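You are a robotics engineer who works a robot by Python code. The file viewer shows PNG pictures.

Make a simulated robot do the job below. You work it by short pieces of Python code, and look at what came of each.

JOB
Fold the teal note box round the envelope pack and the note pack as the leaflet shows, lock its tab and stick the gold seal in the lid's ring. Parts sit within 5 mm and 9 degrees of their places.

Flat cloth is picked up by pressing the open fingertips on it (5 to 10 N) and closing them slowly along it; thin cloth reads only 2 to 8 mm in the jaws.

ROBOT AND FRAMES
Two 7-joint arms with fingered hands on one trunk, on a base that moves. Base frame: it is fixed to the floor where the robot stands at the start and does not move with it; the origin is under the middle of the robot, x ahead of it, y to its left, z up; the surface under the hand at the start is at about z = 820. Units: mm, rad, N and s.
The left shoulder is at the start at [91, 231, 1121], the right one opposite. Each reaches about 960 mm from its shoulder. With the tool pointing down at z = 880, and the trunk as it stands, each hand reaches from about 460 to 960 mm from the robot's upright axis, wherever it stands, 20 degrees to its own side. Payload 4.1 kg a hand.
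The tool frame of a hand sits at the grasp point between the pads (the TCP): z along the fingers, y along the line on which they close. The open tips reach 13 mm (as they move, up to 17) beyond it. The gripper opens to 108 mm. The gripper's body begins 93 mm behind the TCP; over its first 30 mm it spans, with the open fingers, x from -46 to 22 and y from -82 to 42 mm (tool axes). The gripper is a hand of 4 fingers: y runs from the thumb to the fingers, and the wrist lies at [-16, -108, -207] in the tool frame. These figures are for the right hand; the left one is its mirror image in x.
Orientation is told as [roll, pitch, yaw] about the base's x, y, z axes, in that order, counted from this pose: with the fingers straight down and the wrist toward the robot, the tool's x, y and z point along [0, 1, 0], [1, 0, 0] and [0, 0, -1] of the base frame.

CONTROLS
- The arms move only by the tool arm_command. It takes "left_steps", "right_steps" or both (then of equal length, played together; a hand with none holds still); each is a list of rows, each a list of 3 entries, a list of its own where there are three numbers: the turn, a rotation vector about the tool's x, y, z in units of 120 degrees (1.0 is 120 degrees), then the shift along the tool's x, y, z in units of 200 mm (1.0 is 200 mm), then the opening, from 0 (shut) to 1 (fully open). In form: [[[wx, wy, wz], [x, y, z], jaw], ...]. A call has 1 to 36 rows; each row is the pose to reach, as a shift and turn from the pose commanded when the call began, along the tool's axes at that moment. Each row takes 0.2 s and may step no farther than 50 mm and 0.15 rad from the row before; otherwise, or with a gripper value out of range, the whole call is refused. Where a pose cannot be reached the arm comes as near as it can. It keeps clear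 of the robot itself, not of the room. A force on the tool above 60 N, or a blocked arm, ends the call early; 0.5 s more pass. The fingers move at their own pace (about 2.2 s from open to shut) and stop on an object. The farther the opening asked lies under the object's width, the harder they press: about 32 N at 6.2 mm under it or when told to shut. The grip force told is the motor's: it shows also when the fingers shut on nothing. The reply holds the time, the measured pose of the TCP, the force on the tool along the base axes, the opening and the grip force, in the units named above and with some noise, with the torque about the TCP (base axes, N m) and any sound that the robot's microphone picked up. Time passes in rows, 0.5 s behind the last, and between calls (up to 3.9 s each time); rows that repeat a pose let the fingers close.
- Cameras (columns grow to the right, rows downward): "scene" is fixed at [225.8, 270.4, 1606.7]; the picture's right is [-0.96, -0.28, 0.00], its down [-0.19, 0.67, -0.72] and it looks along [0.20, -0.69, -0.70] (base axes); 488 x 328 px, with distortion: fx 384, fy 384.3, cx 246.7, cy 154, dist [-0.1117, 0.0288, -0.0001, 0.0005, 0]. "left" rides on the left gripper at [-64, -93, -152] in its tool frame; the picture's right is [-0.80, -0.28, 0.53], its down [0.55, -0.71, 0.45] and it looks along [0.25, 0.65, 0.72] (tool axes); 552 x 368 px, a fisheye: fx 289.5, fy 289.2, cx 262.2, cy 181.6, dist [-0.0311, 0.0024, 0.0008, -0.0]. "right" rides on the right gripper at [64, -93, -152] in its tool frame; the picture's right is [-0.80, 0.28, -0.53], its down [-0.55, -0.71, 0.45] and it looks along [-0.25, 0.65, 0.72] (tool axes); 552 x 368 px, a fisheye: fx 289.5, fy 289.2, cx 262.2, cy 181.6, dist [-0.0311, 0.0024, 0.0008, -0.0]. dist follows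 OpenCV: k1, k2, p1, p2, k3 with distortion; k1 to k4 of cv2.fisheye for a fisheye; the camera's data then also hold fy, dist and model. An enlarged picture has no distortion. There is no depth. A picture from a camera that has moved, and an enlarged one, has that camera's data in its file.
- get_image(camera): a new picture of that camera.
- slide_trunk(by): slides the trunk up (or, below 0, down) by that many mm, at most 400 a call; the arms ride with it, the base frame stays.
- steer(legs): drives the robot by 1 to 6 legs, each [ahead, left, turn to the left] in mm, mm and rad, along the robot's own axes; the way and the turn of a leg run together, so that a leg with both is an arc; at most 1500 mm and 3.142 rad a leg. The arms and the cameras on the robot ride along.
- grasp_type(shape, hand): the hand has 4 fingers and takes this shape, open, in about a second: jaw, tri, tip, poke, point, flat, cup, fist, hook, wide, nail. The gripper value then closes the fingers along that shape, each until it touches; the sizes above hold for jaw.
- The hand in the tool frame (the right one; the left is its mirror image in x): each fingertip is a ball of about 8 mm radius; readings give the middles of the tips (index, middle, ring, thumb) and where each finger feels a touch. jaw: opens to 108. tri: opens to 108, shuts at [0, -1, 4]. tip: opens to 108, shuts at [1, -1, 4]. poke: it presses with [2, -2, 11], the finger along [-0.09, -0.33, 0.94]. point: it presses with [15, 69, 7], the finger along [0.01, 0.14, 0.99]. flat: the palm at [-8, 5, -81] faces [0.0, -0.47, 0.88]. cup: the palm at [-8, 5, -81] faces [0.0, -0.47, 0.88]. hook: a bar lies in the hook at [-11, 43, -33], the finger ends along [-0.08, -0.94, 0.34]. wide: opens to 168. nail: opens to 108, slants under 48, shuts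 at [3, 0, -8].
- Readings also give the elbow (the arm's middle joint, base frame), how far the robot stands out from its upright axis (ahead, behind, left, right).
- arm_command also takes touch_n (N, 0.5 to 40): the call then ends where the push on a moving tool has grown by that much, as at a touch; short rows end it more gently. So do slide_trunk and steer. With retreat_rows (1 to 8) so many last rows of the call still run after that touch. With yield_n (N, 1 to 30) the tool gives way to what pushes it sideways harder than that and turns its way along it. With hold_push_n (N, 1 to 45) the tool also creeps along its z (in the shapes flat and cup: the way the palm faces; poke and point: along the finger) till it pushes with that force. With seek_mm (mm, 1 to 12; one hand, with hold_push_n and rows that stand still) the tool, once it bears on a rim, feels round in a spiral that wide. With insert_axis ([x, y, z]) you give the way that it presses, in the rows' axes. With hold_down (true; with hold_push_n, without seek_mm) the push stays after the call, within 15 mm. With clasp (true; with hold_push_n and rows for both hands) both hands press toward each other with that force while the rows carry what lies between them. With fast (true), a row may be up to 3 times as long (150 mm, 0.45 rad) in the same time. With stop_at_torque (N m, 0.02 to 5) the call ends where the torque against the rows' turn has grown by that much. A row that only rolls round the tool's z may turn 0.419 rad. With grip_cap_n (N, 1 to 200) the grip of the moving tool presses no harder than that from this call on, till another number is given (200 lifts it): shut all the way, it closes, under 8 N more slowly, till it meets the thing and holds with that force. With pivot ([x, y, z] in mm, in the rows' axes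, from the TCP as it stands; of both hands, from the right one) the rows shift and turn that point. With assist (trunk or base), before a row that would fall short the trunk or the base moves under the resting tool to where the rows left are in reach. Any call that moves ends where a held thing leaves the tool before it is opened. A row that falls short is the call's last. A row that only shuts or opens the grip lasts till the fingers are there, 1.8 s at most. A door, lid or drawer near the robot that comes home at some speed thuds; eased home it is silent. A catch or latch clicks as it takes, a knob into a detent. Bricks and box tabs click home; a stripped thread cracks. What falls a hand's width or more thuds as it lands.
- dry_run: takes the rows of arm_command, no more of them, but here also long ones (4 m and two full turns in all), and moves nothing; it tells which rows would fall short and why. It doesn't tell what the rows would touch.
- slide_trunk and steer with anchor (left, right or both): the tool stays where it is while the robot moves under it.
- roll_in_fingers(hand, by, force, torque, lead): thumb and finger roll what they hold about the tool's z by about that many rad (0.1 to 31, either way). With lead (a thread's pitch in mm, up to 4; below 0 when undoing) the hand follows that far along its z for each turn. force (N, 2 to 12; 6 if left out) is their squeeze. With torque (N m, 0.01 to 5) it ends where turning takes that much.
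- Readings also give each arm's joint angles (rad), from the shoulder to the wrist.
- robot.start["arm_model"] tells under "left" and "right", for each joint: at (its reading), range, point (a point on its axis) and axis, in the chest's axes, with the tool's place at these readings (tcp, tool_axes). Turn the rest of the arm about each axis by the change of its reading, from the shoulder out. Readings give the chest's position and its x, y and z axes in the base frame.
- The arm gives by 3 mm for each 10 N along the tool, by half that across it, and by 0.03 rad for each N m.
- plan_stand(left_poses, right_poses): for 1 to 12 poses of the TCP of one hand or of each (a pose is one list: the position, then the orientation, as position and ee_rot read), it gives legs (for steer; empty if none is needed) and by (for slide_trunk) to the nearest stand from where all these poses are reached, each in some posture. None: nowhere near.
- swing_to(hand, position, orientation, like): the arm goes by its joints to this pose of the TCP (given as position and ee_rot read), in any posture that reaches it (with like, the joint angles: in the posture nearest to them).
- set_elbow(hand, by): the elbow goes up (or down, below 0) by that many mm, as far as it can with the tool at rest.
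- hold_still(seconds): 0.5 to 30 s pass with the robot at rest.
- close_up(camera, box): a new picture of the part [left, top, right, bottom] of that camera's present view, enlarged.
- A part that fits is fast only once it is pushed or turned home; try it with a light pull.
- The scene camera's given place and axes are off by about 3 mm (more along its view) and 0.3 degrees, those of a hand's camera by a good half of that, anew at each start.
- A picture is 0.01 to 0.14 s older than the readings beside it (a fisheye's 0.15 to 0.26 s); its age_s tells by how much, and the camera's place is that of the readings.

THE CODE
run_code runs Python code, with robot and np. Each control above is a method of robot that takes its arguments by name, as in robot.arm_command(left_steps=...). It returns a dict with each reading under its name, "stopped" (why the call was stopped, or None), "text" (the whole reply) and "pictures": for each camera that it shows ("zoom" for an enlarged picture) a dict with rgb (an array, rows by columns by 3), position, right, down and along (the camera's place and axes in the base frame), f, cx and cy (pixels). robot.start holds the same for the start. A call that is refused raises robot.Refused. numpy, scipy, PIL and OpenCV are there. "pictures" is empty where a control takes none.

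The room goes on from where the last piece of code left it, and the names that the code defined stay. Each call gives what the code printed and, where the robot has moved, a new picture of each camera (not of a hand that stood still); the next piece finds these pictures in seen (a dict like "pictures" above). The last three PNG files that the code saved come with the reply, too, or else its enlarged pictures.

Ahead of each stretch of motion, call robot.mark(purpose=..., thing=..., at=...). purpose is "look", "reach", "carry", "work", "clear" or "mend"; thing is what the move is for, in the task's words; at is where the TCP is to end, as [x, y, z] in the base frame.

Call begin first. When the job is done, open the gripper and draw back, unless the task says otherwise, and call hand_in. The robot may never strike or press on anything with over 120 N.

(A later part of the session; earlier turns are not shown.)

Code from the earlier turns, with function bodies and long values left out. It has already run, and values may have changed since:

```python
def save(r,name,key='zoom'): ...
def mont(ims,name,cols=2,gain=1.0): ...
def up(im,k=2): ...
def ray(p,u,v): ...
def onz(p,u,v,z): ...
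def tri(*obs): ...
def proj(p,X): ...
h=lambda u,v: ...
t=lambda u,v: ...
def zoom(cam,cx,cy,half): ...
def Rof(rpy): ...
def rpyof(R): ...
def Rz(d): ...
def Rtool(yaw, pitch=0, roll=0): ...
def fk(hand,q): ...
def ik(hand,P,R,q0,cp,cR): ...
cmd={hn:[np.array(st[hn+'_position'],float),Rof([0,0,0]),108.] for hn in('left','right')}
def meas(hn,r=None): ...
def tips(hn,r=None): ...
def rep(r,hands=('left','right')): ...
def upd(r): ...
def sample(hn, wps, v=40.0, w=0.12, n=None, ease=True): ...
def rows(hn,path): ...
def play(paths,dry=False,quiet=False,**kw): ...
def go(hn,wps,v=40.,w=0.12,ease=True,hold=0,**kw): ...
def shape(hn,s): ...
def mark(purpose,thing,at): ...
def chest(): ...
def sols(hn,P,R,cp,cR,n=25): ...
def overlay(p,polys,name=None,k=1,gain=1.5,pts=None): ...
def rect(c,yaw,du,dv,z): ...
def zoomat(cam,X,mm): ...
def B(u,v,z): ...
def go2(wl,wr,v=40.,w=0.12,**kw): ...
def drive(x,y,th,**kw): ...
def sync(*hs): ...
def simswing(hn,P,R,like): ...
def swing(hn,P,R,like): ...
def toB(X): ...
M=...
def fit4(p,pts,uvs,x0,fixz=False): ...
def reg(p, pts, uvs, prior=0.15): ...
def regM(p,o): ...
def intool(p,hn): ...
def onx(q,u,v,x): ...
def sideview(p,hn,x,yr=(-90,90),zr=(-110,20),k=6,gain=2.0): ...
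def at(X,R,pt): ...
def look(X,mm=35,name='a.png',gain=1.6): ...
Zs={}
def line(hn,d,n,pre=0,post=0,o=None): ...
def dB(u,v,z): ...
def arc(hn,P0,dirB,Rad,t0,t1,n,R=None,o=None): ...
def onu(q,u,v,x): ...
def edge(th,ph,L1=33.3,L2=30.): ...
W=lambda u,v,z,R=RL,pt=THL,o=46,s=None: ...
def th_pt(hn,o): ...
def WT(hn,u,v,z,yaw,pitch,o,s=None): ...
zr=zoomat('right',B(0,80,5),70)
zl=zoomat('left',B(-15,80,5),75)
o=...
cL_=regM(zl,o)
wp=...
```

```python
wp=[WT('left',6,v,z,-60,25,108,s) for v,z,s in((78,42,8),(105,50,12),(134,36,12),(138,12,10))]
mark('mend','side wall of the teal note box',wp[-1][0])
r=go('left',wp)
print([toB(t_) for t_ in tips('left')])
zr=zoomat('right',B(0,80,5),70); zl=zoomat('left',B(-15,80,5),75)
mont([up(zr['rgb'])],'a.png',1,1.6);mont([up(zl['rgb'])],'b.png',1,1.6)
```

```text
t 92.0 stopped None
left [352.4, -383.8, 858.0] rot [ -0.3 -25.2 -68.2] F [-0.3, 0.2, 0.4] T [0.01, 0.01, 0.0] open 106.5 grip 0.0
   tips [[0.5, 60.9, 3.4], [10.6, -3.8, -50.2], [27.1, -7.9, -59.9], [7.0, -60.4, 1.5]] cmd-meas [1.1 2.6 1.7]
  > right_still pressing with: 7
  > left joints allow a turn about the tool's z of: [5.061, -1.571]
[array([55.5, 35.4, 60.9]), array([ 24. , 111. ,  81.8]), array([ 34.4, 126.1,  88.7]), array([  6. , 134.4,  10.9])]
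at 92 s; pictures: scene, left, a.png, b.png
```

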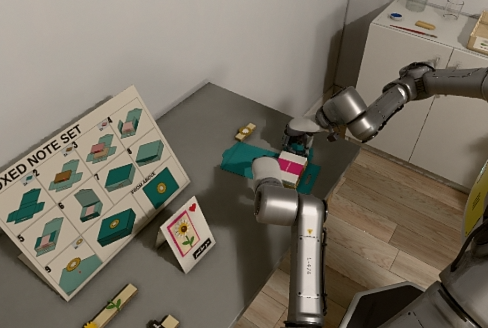

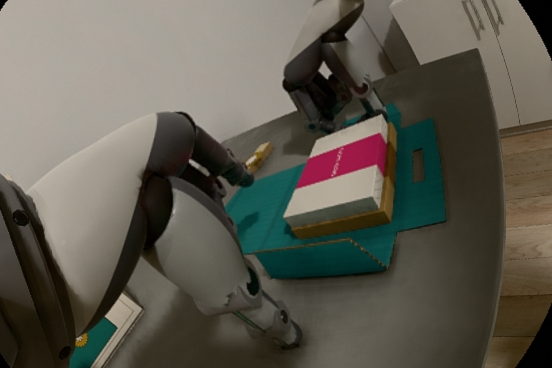

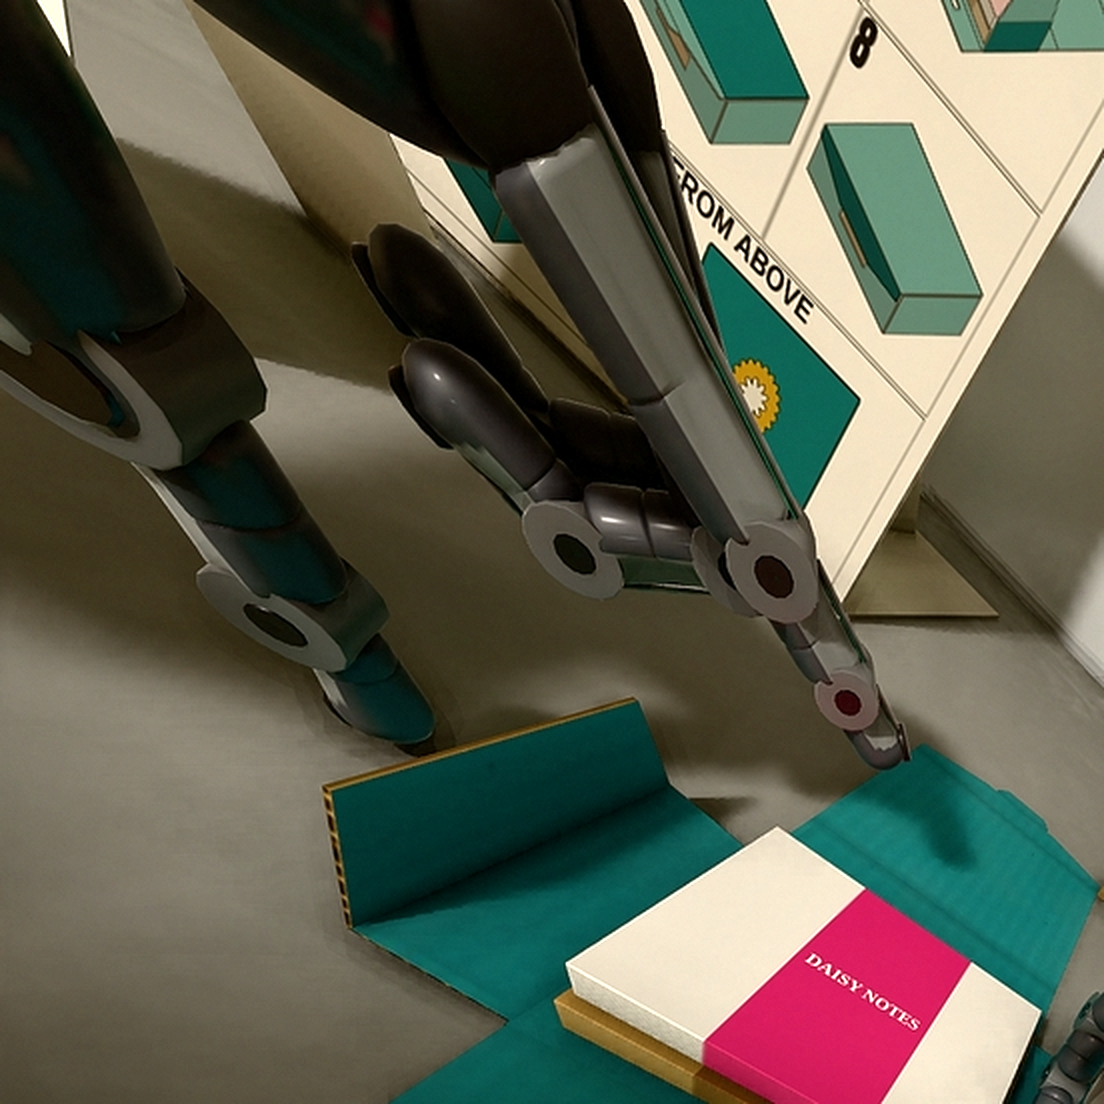

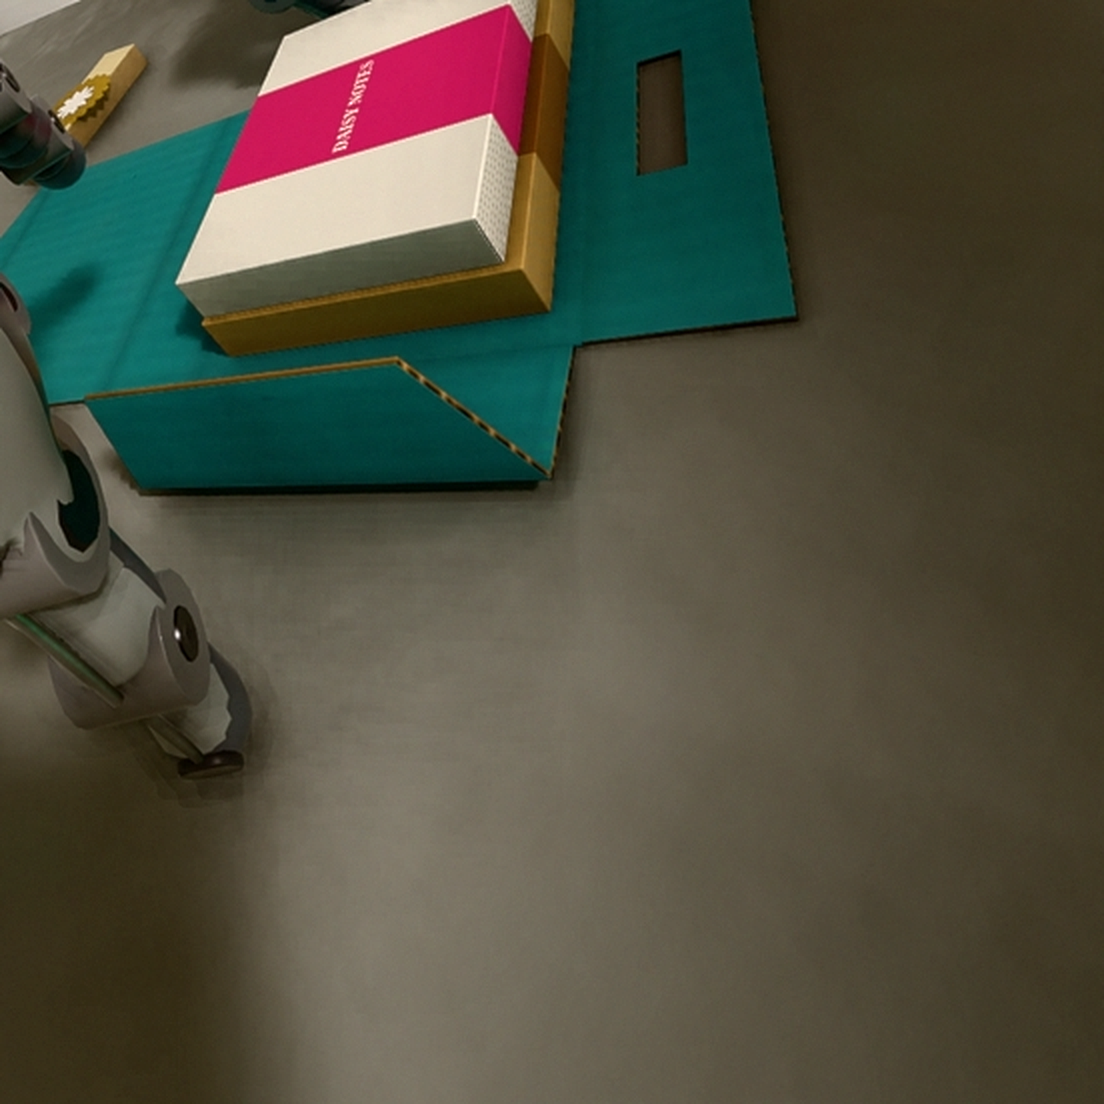

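```python
o={'frontL':(796,316),'baseFL':(575,345),'slot1':(688,165),'slot2':(682,49),'slot3':(637,62),'slot4':(637,176)}
print(fit4(zl,[M[k]+(1.5,) for k in o],[h(*v) for v in o.values()],[316,-459,820,-8.5],True))
cL_=regM(zl,o)
print(onx(cL_,*h(398,357),-35),onx(cL_,*h(550,477),-45))
for n,a,b in(('dustLF',(329,787),(398,357)),('wallLF',(352,927),(550,477)),('baseFL',(506,1021),(575,345)),('dustLB',(634,699),(86,397))):
    X,e=tri((zr,*h(*a)),(zl,*h(*b)));print(n,toB(X),round(e,1))
```

```text
(array([ 314.3, -463.9,  820. ,   -8.2]), np.float64(0.9717102220650986))
reg shift [-0.5  0.7 -0.1] rot deg [ 0.  -0.2  0.1] res 1.0
[-35.   93.   37.9] [-45.   93.8   7.1]
dustLF [-35.   93.6  39.4] 0.0
wallLF [-44.6  93.3   7.4] 0.3
baseFL [-45.4  62.5   1.9] 0.6
dustLB [33.3 93.5 39.3] 0.1
at 92 s; pictures: none, as the robot has not moved
```

```python
def syncP(hn): cmd[hn][0]=meas(hn)[0]
syncP('left')
THo=np.array([7.0,-60.6,1.6])
RP=cmd['left'][1]
def WB(v,z,s,u=4,hn='left'): return (at(B(u,v,z),RP,THo),RP,108,s)
mark('work','side wall of the teal note box',WB(100,10.5,1)[0])
r=go('left',[WB(109,10.6,10)],quiet=True)
r=go('left',[WB(96,10.6,2)],ease=False,touch_n=2.5)
print([toB(t_) for t_ in tips('left')])
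look(B(0,90,20),50)
```

```text
t 95.0 stopped None
left [346.1, -420.7, 858.7] rot [ -0.2 -25.1 -68.2] F [0.6, 2.8, 1.5] T [0.08, -0.02, -0.06] open 107.5 grip 0.0
   tips [[0.5, 60.9, 3.4], [10.6, -3.8, -50.2], [27.1, -7.9, -59.9], [8.9, -63.0, 0.6]] cmd-meas [-1.  -1.1 -1. ]
  > left_touch: [-, -, -, [3.7, -58.1, 4.4]]
  > right_still pressing with: 7
  > left joints allow a turn about the tool's z of: [5.061, -1.396]
[array([54.5, -2.1, 61.4]), array([22.9, 73.5, 82.5]), array([33.3, 88.5, 89.5]), array([  5.3, 100.4,  11.4])]
at 95 s; pictures: scene, left, a.png
```

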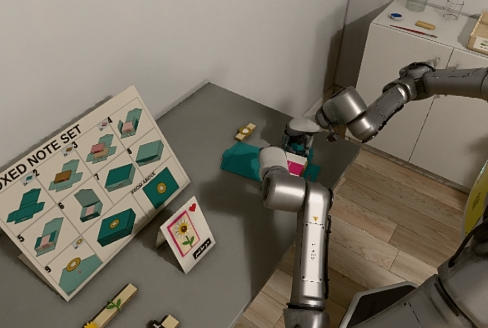

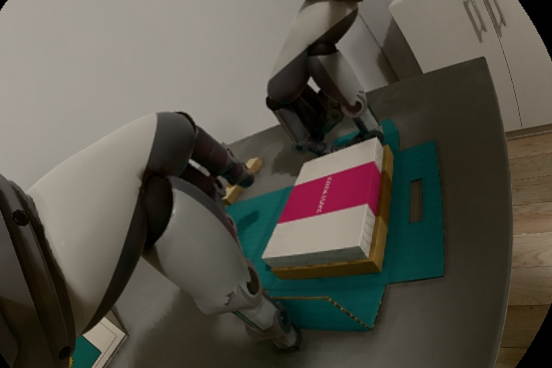

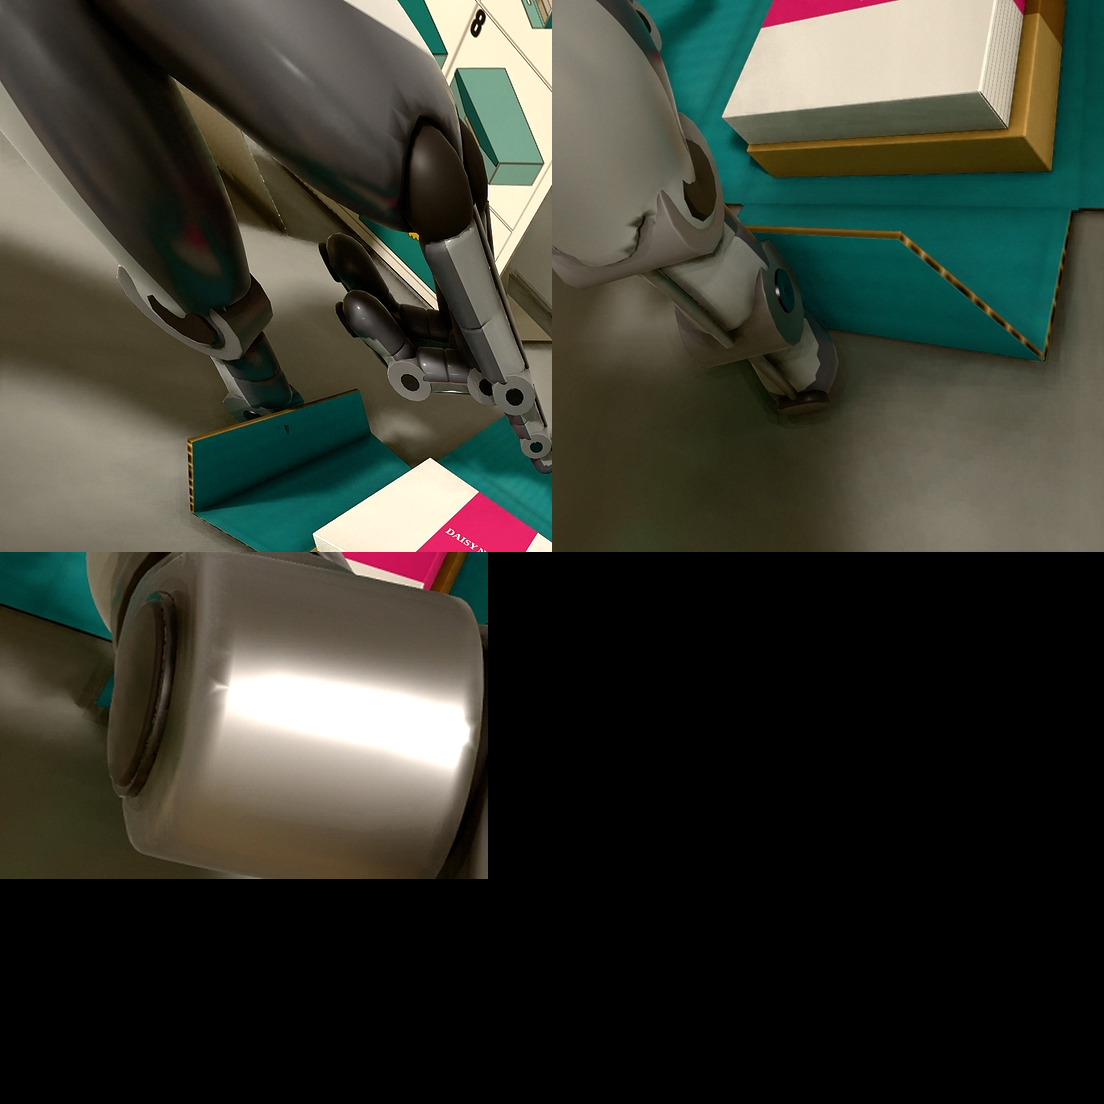

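```python
wp=[WB(*a) for a in((94.8,14,2.5),(92.5,18.5,3),(88,24,4),(82.5,27.5,4),(77,28.5,4),(68.5,28,4))]
mark('work','side wall of the teal note box',wp[-1][0])
r=go('left',wp)
print([toB(t_) for t_ in tips('left')])
look(B(0,60,30),60)
```

```text
t 98.1 stopped None
left [342.8, -447.7, 877.5] rot [  0.2 -24.4 -68.6] F [1.9, 5.9, 6.5] T [0.57, 0.02, -0.28] open 107.5 grip 0.1
   tips [[0.5, 60.9, 3.4], [10.6, -3.8, -50.2], [27.1, -7.9, -59.9], [8.4, -69.8, -3.2]] cmd-meas [-1.5 -1.3 -2.4]
  > left_touch: [-, -, -, [7.5, -71.2, 2.5]]
  > right_still pressing with: 7
  > left joints allow a turn about the tool's z of: [5.236, -1.396]
[array([ 54.8, -29.7,  79.6]), array([ 23.6,  45.7, 101.7]), array([ 34.1,  60.6, 108.9]), array([ 1.8, 80.1, 31.6])]
at 98 s; pictures: scene, left, a.png
```

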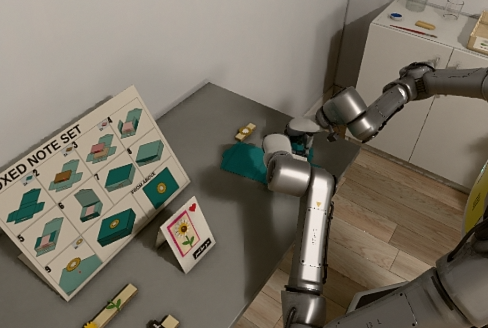

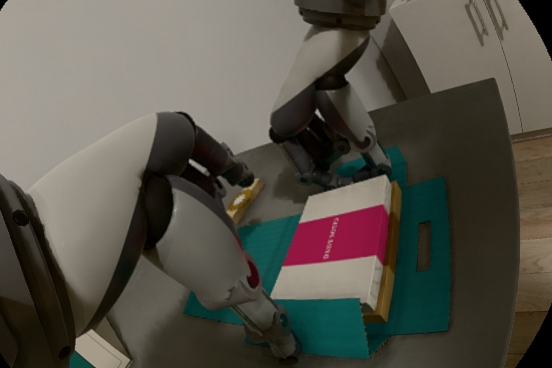

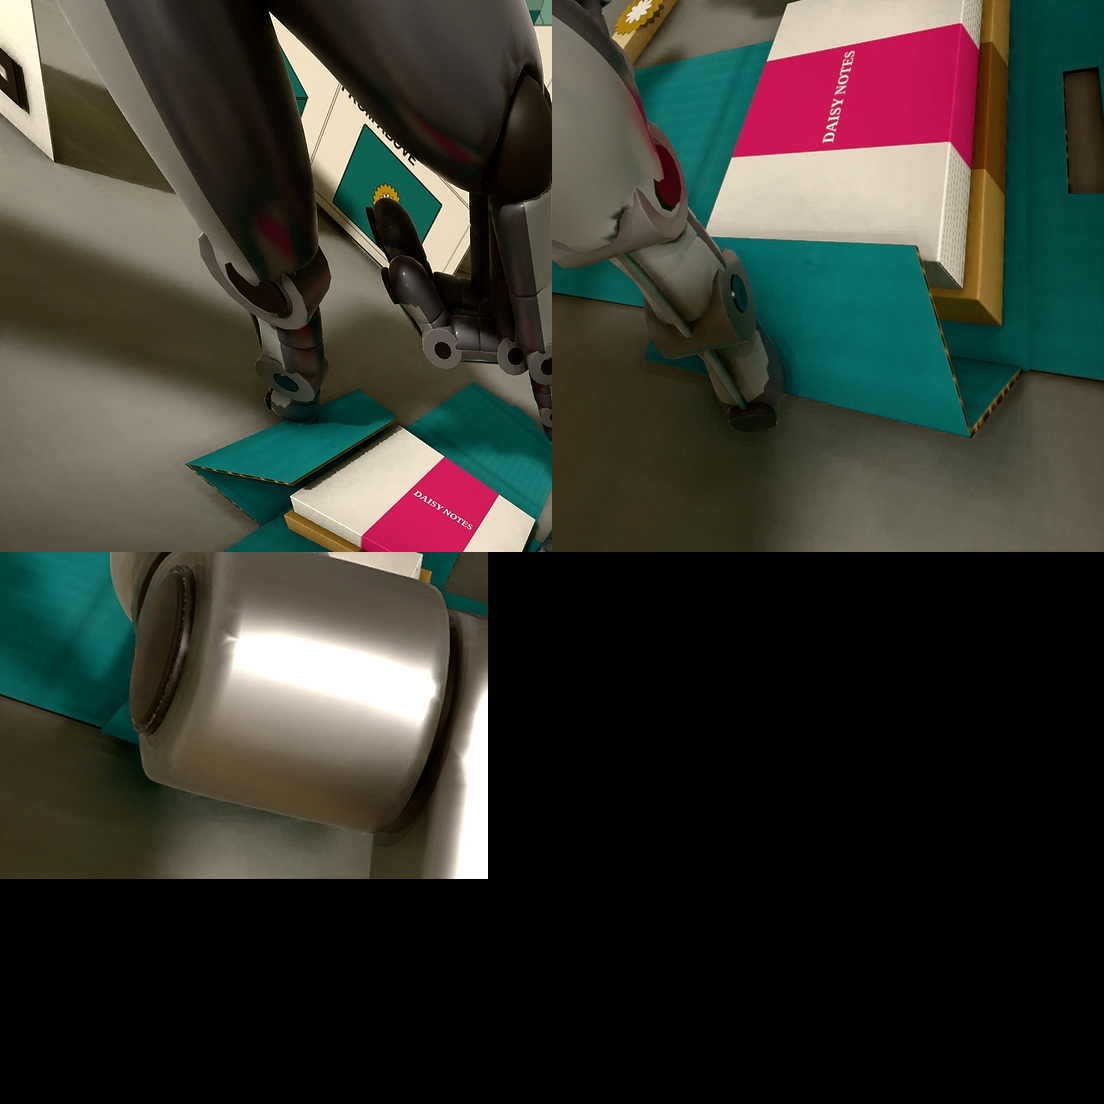

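```python
wp=[WB(*a) for a in((69,32,2.5),(65.5,35.5,2.5),(58.5,37.3,3),(52.5,37,3))]
mark('work','side wall of the teal note box',wp[-1][0])
r=go('left',wp)
print([toB(t_) for t_ in tips('left')])
look(B(-10,55,25),55)
```

```text
t 100.4 stopped None
left [340.0, -466.8, 886.9] rot [ -0.3 -24.9 -68.1] F [-1.5, 1.2, 2.7] T [0.16, 0.11, 0.08] open 107.5 grip 0.1
   tips [[0.5, 60.9, 3.4], [10.6, -3.8, -50.2], [27.1, -7.9, -59.9], [8.6, -65.0, -0.6]] cmd-meas [-1.   2.  -2.8]
  > left_touch: [-, -, -, [7.6, -65.6, 5.9]]
  > right_still pressing with: 7
  > left joints allow a turn about the tool's z of: [5.236, -1.396]
[array([ 55.1, -48.6,  89.4]), array([ 23.5,  26.9, 110.8]), array([ 33.9,  41.9, 117.8]), array([ 4.2, 55.8, 40.1])]
at 100 s; pictures: scene, left, a.png
```

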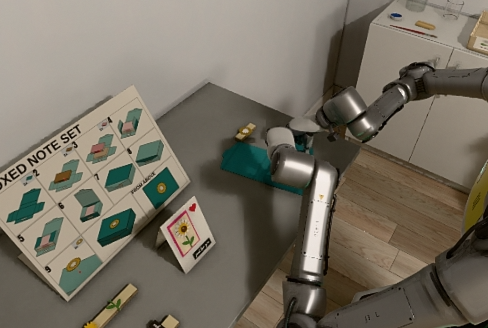

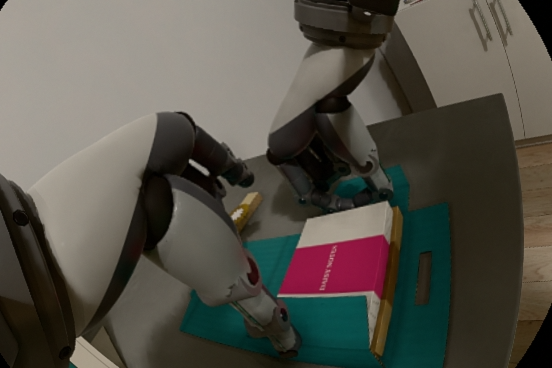

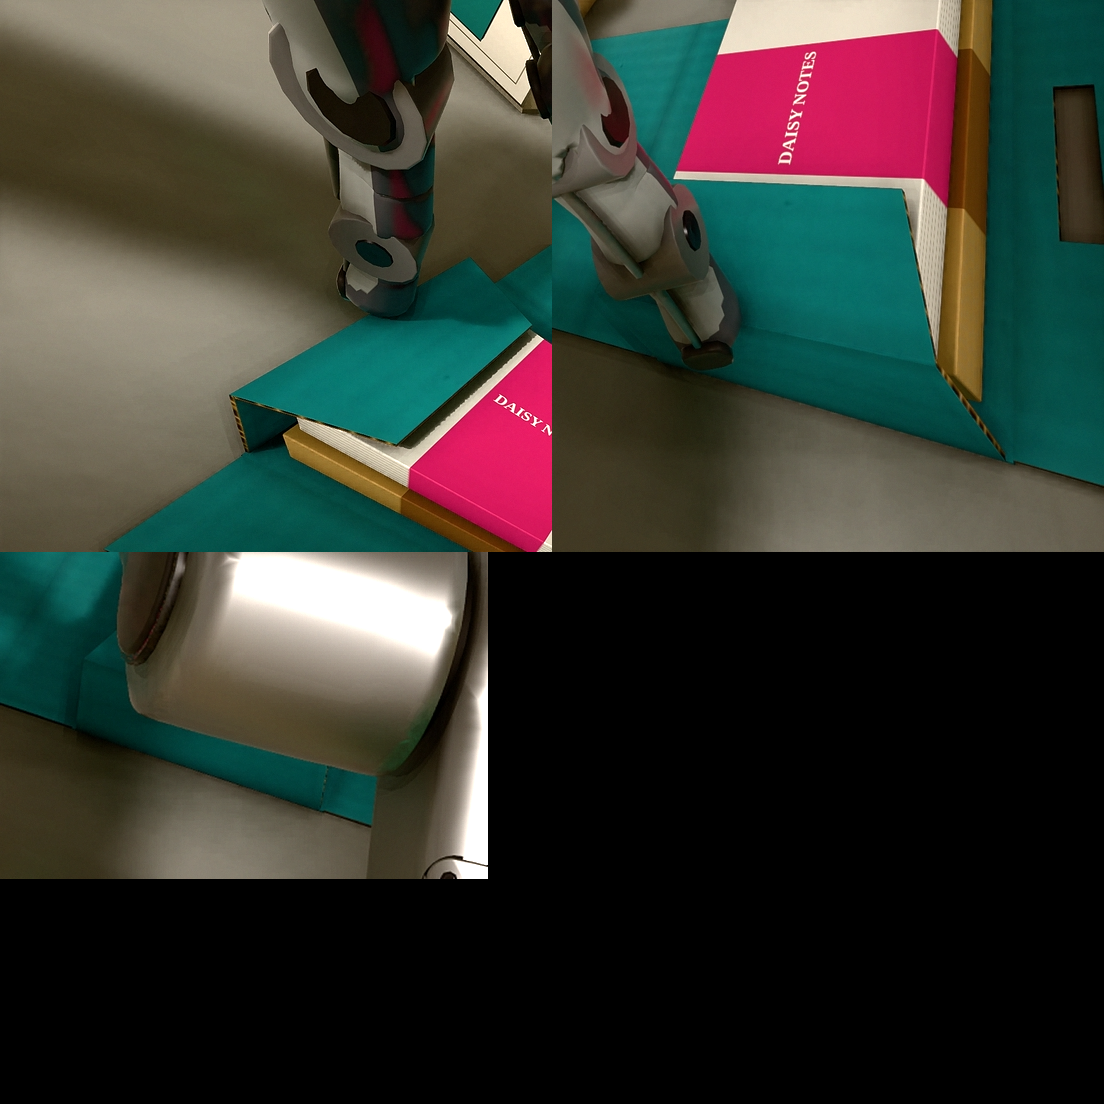

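```python
a,b=Zs['right'],Zs['left']
for n,p,q_ in(('knee',(231,395),(937-552,365)),('edge',(398,445),(903-552,189)),('base',(246,453),(1005-552,459)),('env',(284,434),(981-552,370))):
    X,e=tri((a,*p),(b,*q_));print(n,toB(X),round(e,1))
r=upd(robot.hold_still(seconds=2.5));rep(r,('left',))
wp=[WB(*a) for a in((60,46,3),(80,58,10),(105,62,14))]
mark('clear','side wall of the teal note box',wp[-1][0])
r=go('left',wp)
zr=zoomat('right',B(-10,55,20),60); zl=zoomat('left',B(-15,50,15),70)
mont([up(zr['rgb'])],'a.png',1,1.6);mont([up(zl['rgb'])],'b.png',1,1.6)
```

```text
knee [-44.3  56.7  33. ] 0.2
edge [-34.2  24.1  32.3] 0.3
base [-44.5  60.4   1.7] 0.5
env [-42.8  50.7  16.5] 2.0
t 102.9 stopped None
left [339.9, -466.7, 886.9] rot [ -0.3 -24.9 -68.1] F [-1.2, -0.3, 3.7] T [0.16, 0.01, 0.05] open 107.5 grip 0.1
   tips [[0.5, 60.9, 3.4], [10.6, -3.8, -50.2], [27.1, -7.9, -59.9], [7.5, -65.0, 0.1]] cmd-meas [-0.9  1.9 -2.8]
  > left_mean force: [-0.75, 0.33, 3.05]
  > left_touch: [-, -, -, [6.6, -65.7, 5.5]]
  > right_mean force: [0.5, 0.47, 7.5]
  > right_still pressing with: 7
t 105.4 stopped None
left [348.6, -413.5, 908.6] rot [ -0.3 -25.3 -68. ] F [0.0, 0.3, 0.4] T [0.01, -0.01, 0.0] open 107.5 grip 0.2
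   tips [[0.5, 60.9, 3.4], [10.6, -3.8, -50.2], [27.1, -7.9, -59.9], [7.4, -60.8, 1.9]] cmd-meas [-2.2  0.6  0.5]
  > right_still pressing with: 7
  > left joints allow a turn about the tool's z of: [5.061, -1.745]
at 105 s; pictures: scene, left, a.png, b.png
```

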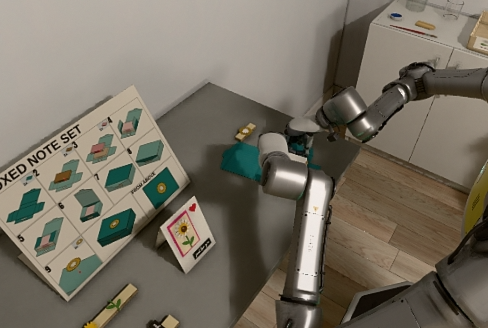

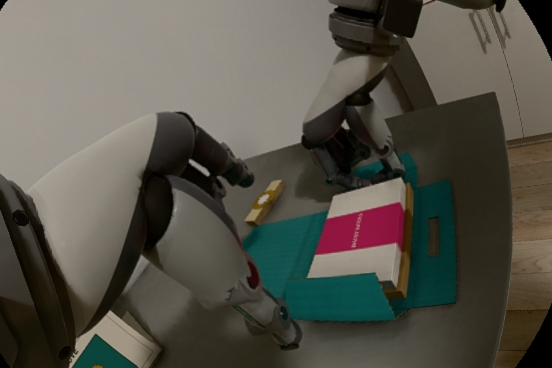

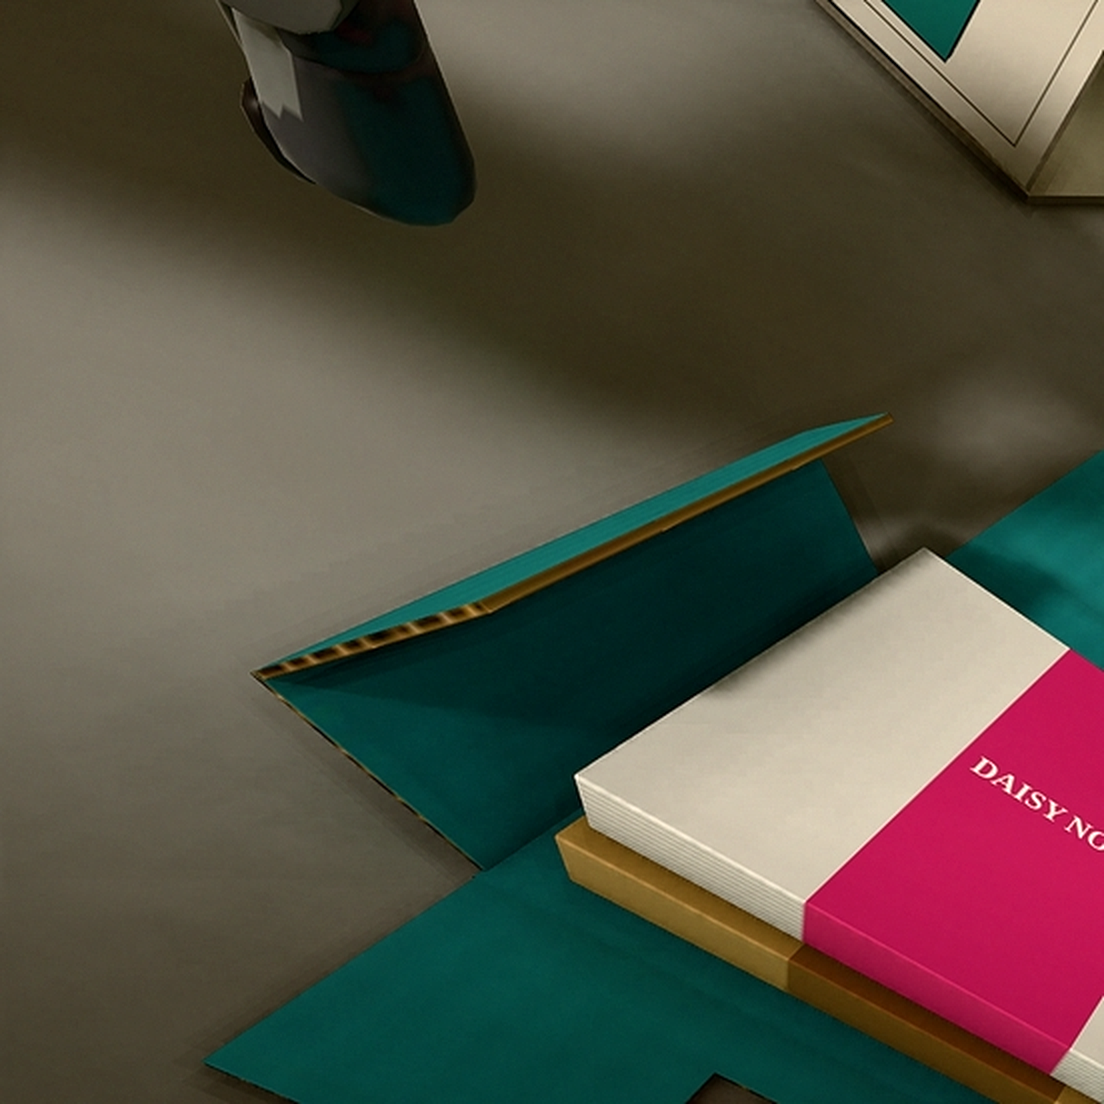

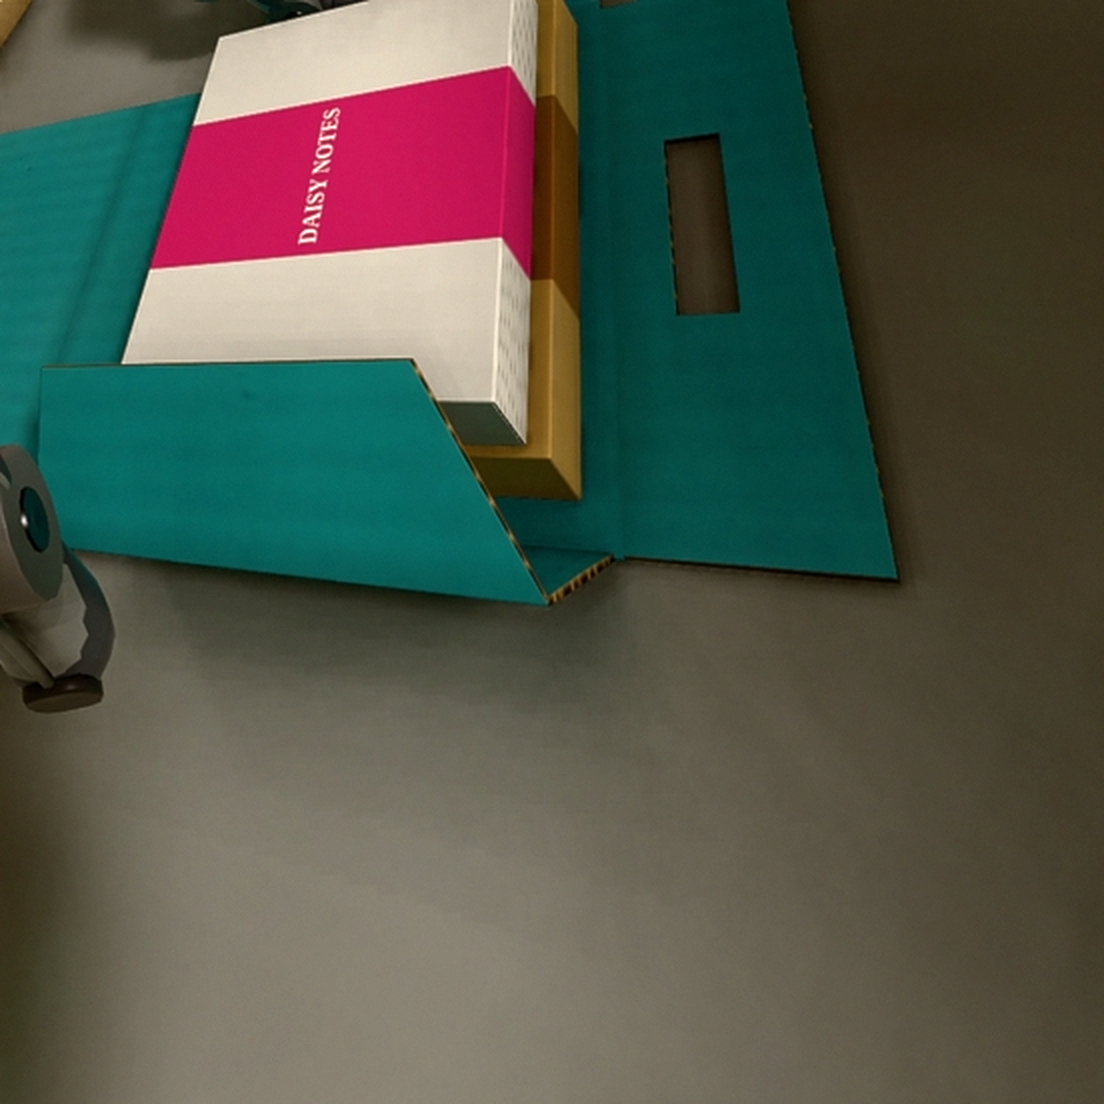

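```python
X={}
for n,a,b in(('edge',(486,607),(414,361)),('knee',(256,676),(548,601)),('base',(486,870),(612,557)),('frontL',(205,1061),(898,577)),('noteNL',(574,775),(494,402)),('envNLb',(571,879),(581,499))):
    x,e=tri((zr,*h(*a)),(zl,*h(*b)));X[n]=toB(x);print(n,X[n],round(e,1))
ang=lambda a,b:np.degrees(np.arctan2(b[2]-a[2],b[1]-a[1]))
print(ang(X['base'],X['knee']),ang(X['knee'],X['edge']),np.linalg.norm((X['knee']-X['base'])[1:]),np.linalg.norm((X['knee']-X['edge'])[1:]))
```

```text
edge [-34.2  59.   49.8] 0.2
knee [-44.4  80.3  26.6] 0.1
base [-44.   61.4   0.7] 0.2
frontL [-78.4  61.    1.4] 0.1
noteNL [-36.3  51.4  26.9] 0.1
envNLb [-39.9  52.9   1.7] 0.1
53.76581895792508 132.53876456496113 32.051777089221225 31.558169458502206
at 105 s; pictures: none, as the robot has not moved
```

```python
wp=[WB(*a) for a in((101,34,12),(91,24,7),(81,28,5),(70,30,5),(61,29,4))]
mark('work','side wall of the teal note box',wp[-1][0])
r=go('left',wp)
print([toB(t_) for t_ in tips('left')])
zr=zoomat('right',B(-25,55,20),40); zl=zoomat('left',B(-25,50,15),45)
mont([zr['rgb'],zl['rgb']],'a.png',2,1.6)
```

```text
t 108.5 stopped None
left [342.7, -455.9, 874.9] rot [ -0.3 -25.2 -68. ] F [0.0, 0.8, 0.4] T [0.04, -0.01, 0.0] open 107.5 grip 0.1
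   tips [[0.5, 60.9, 3.4], [10.6, -3.8, -50.2], [27.1, -7.9, -59.9], [7.6, -61.5, 0.4]] cmd-meas [-2.5 -0.5  1.2]
  > left_touch: [-, -, -, [3.2, -56.4, 3.4]]
  > right_still pressing with: 7
  > left joints allow a turn about the tool's z of: [5.236, -1.396]
[array([ 56.2, -37.3,  77.8]), array([24.5, 38.3, 98.6]), array([ 34.9,  53.4, 105.6]), array([ 6.2, 63.2, 28.3])]
at 109 s; pictures: scene, left, a.png
```

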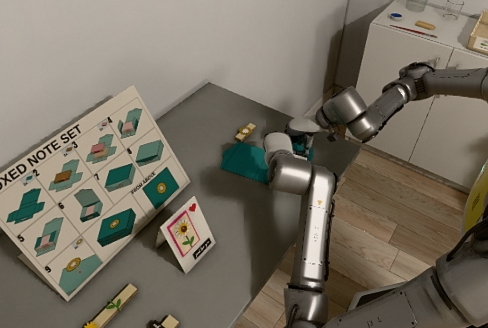

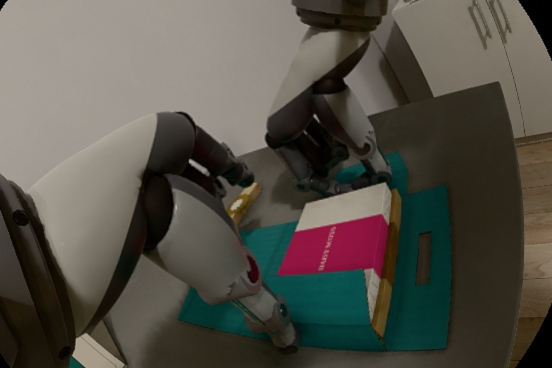

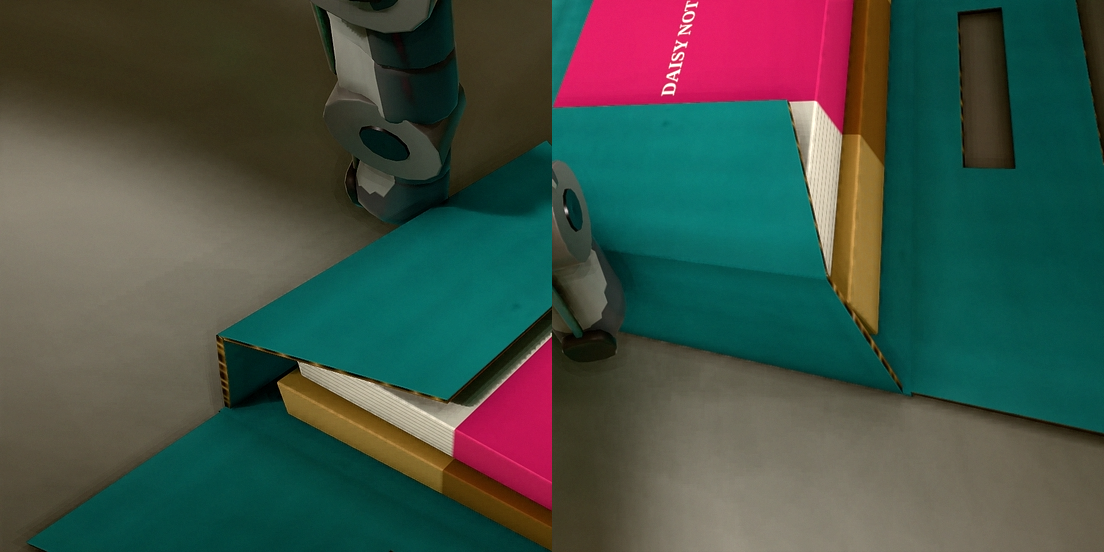

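```python
def T2(pts,a=None,b=None,k=1):
    a=a or zr;b=b or zl;X={}
    for n,p,q_ in pts:
        if k==2: p,q_=h(*p),h(*q_)
        else: q_=(q_[0]-552,q_[1])
        x,e=tri((a,*p),(b,*q_));X[n]=toB(x);print(n,X[n],round(e,1))
    return X
X=T2((('edge',(446,401),(788,100)),('knee',(219,336),(829,277)),('base',(228,406),(902,390)),('band',(456,429),(817,102))))
print(ang(X['base'],X['knee']),ang(X['knee'],X['edge']))
```

```text
edge [-33.4  23.3  32. ] 0.8
knee [-43.4  56.3  30.4] 0.2
base [-43.8  61.5   0.6] 0.2
band [-35.6  19.9  26.2] 0.0
99.8080451625125 177.27945535327498
at 109 s; pictures: none, as the robot has not moved
```

```python
wp=[WB(57.5,28.6,1.5)]
mark('work','side wall of the teal note box',wp[-1][0])
r=go('left',wp,quiet=True)
r=upd(robot.hold_still(seconds=7));rep(r,('left',))
zr=zoomat('right',B(-25,55,20),40); zl=zoomat('left',B(-25,50,15),45)
mont([zr['rgb'],zl['rgb']],'a.png',2,1.6);zr0,zl0=zr,zl
wp=[WB(*a) for a in((75,30,6),(102,32,10))]
mark('clear','side wall of the teal note box',wp[-1][0])
r=go('left',wp)
zr=zoomat('right',B(-25,60,20),45); zl=zoomat('left',B(-25,60,20),50)
mont([zr['rgb'],zl['rgb']],'b.png',2,1.6)
```

```text
t 116.9 stopped None
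left [340.7, -460.6, 876.1] rot [ -0.3 -25.2 -68. ] F [-0.6, 0.9, -0.6] T [0.0, 0.02, 0.01] open 107.5 grip 0.0
   tips [[0.5, 60.9, 3.4], [10.6, -3.8, -50.2], [27.1, -7.9, -59.9], [8.3, -64.6, 0.0]] cmd-meas [-1.   0.7 -0.4]
  > left_mean force: [0.11, 0.55, 0.16]
  > left_touch: [-, -, -, [3.6, -59.3, 3.1]]
  > right_mean force: [0.22, -0.97, 6.45]
  > right_still pressing with: 7
t 118.8 stopped None
left [346.6, -415.7, 879.1] rot [ -0.3 -25.3 -68. ] F [-0.4, -0.1, 0.1] T [0.0, 0.02, 0.01] open 103.6 grip 0.0
   tips [[0.5, 60.9, 3.4], [10.6, -3.8, -50.2], [27.1, -7.9, -59.9], [7.2, -60.3, 1.8]] cmd-meas [-0.6 -0.1 -0. ]
  > right_still pressing with: 7
  > left joints allow a turn about the tool's z of: [5.061, -1.571]
at 119 s; pictures: scene, left, a.png, b.png
```

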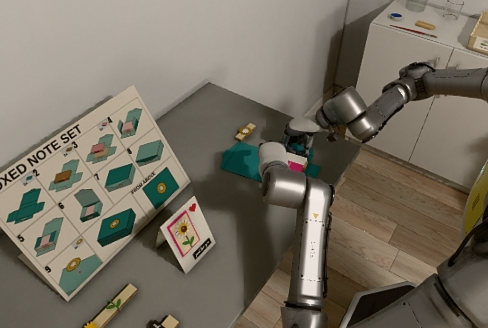

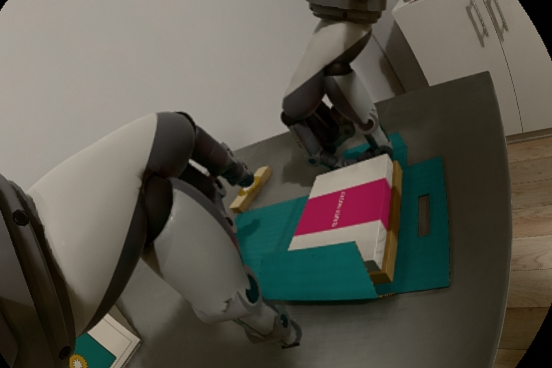

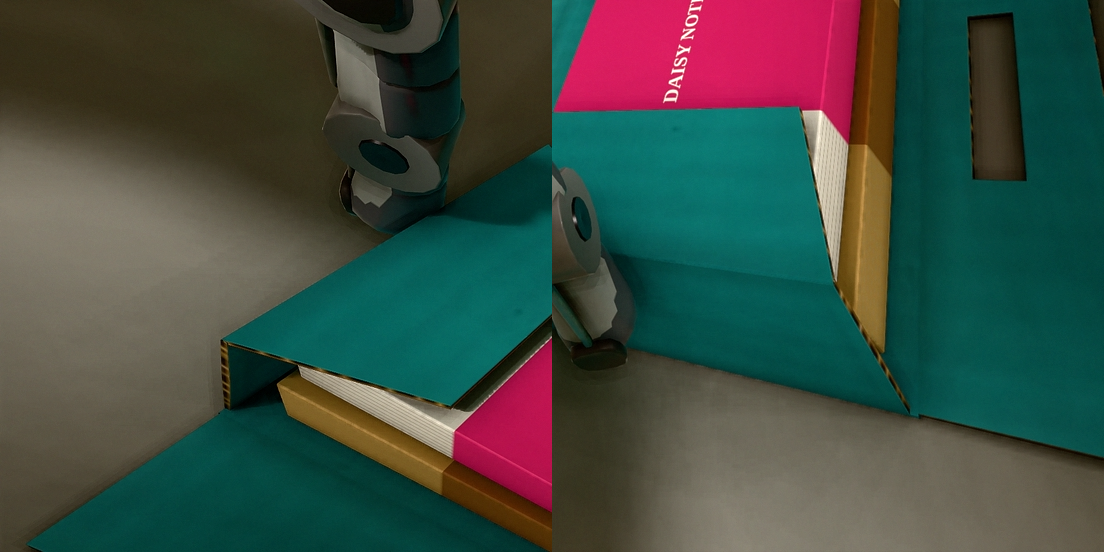

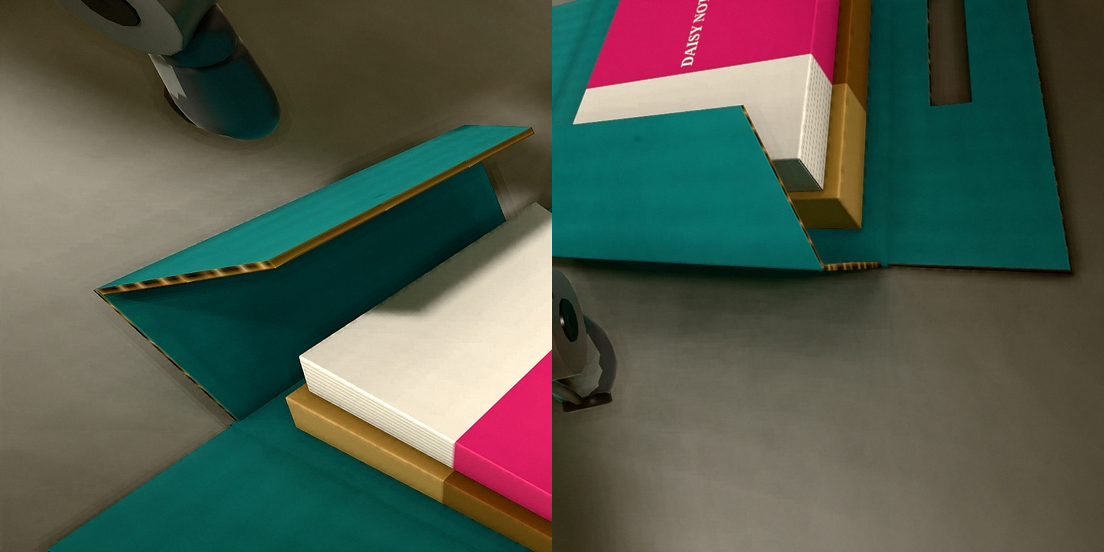

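```python
X=T2((('edge',(455,407),(800,107)),('knee',(224,342),(835,282)),('base',(229,407),(910,412))),zr0,zl0)
print(ang(X['base'],X['knee']),ang(X['knee'],X['edge']))
X=T2((('edge',(273,265),(743,105)),('knee',(99,291),(823,267)),('base',(238,420),(880,264))))
print(ang(X['base'],X['knee']),ang(X['knee'],X['edge']))
```

```text
edge [-33.4  21.8  30.8] 0.2
knee [-44.1  54.6  31.4] 0.3
base [-43.7  61.6   0.1] 0.1
102.54423177183554 -178.83681887106331
edge [-34.2  53.6  49.4] 0.1
knee [-44.1  77.8  28.1] 0.0
base [-44.1  61.6   0.6] 0.1
59.451488389962144 138.52942804934443
at 119 s; pictures: none, as the robot has not moved
```

```python
wp=[WT('left',0,98,48,-72,19,66,5),WT('left',-2,95,44,-78,17,50,5),WT('left',-2,90,26,-78,17,50,7),WT('left',-2,80,29,-78,17,50,4)]
d=go('left',wp+[WT('left',-2,60,29,-78,26,34,4)],dry=True)
if 'short' not in d['text']:
    mark('mend','left dust flap of the teal note box',wp[-1][0])
    r=go('left',wp,w=0.06);print(r['left_joint angles'],r['left_elbow'])
    print([toB(t_) for t_ in tips('left')])
zr=zoomat('right',B(-5,55,35),55); zl=zoomat('left',B(-15,55,30),55)
mont([zr['rgb'],zl['rgb']],'a.png',2,1.6)
```

```text
every row is in reach
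left fingertips at the last pose, as now bent (base frame): [[326.0, -485.0, 877.0], [331.0, -403.0, 897.0], [347.0, -394.0, 903.0], [326.0, -375.0, 824.0]]
t 122.1 stopped None
left [323.9, -417.6, 853.7] rot [ -0.2 -17.1 -85.9] F [-0.3, 0.6, 0.1] T [0.02, -0.03, -0.01] open 50.0 grip 0.1
   tips [[0.6, 32.0, -7.1], [10.6, -3.8, -50.2], [27.1, -7.9, -59.9], [1.4, -33.2, -8.3]] cmd-meas [-0.5  0.2 -2.3]
  > right_still pressing with: 7
  > left joints allow a turn about the tool's z of: [3.491, -1.745]
[0.627, 0.759, -0.798, 2.143, 1.028, -0.899, 0.003] [212.5, 65.2, 949.2]
[array([10.1, 18.9, 49.9]), array([10.1, 66.9, 80.5]), array([24.8, 77. , 88.6]), array([-2.4, 80.4, 31.9])]
at 122 s; pictures: scene, left, a.png
```

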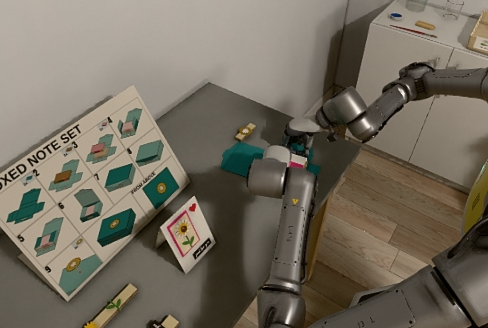

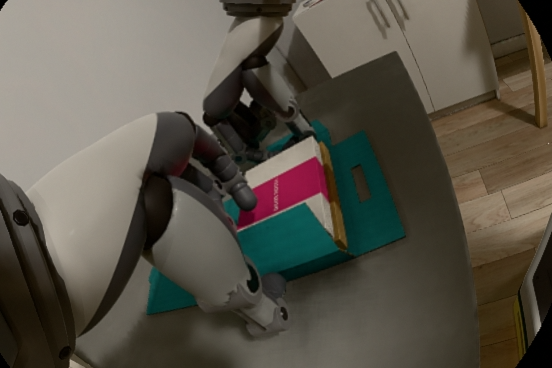

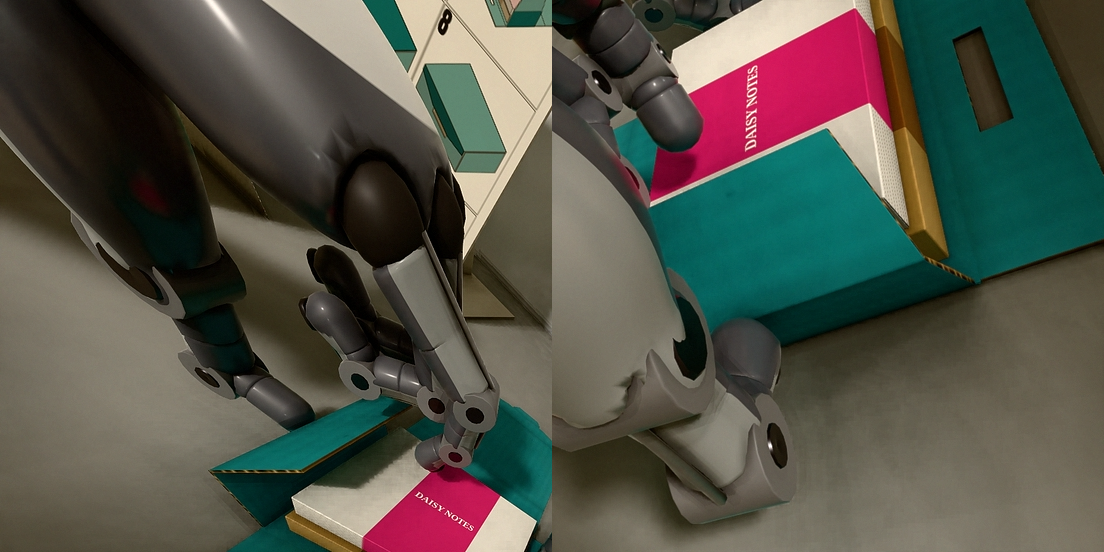

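```python
X=T2((('edge',(302,472),(827,128)),('knee',(211,471),(925,259)),('base',(262,526),(974,282))))
print(ang(X['base'],X['knee']),ang(X['knee'],X['edge']))
for n,a,b in(('index ball',(430,455),(677,127)),('thumb ball',(297,410),(749,349))):
    x,e=tri((zr,*a),(zl,b[0]-552,b[1]));print(n,toB(x),e)
```

```text
edge [-34.6  45.6  49.7] 1.3
knee [-44.3  72.7  32.5] 1.0
base [-44.5  61.5   4.1] 1.2
68.3218080713185 147.58552078992759
index ball [10.5 20.3 49.7] 0.785827167292131
thumb ball [-1.4 79.8 33.7] 0.879960720794917
at 122 s; pictures: none, as the robot has not moved
```

```python
P_,R_,_,_=WT('left',-2,80,29,-78,13,50,4)
mark('mend','left dust flap of the teal note box',P_)
r=go('left',[(P_,R_,50,3)],quiet=True)
r=play({'left':[(P_,R_,20)]*3},grip_cap_n=3)
print([toB(t_) for t_ in tips('left')])
zr=zoomat('right',B(-5,55,35),55); zl=zoomat('left',B(-15,55,30),55)
mont([zr['rgb'],zl['rgb']],'a.png',2,1.6)
```

```text
t 124.6 stopped None
left [324.6, -418.3, 849.6] rot [ -0.1 -13.1 -85.9] F [0.2, 0.8, -0.2] T [-0.04, 0.0, -0.04] open 25.5 grip 2.5
   tips [[-1.8, 17.7, -8.1], [8.3, -3.1, -57.0], [27.6, -7.3, -65.3], [0.7, -21.1, -9.2]] cmd-meas [-1.2  0.8 -0.6]
  > left_mean force: [0.21, 0.32, 0.06]
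  > left_touch: [-, -, -, [-2.3, -14.4, -6.0]]
  > right_mean force: [0.11, -1.14, 6.71]
  > right_still pressing with: 7
  > left joints allow a turn about the tool's z of: [3.491, -1.745]
[array([ 5.8, 30.6, 41.5]), array([ 9.1, 63.4, 84.4]), array([26.7, 73.3, 91.5]), array([ 0.2, 68.3, 33.8])]
at 125 s; pictures: scene, left, a.png
```

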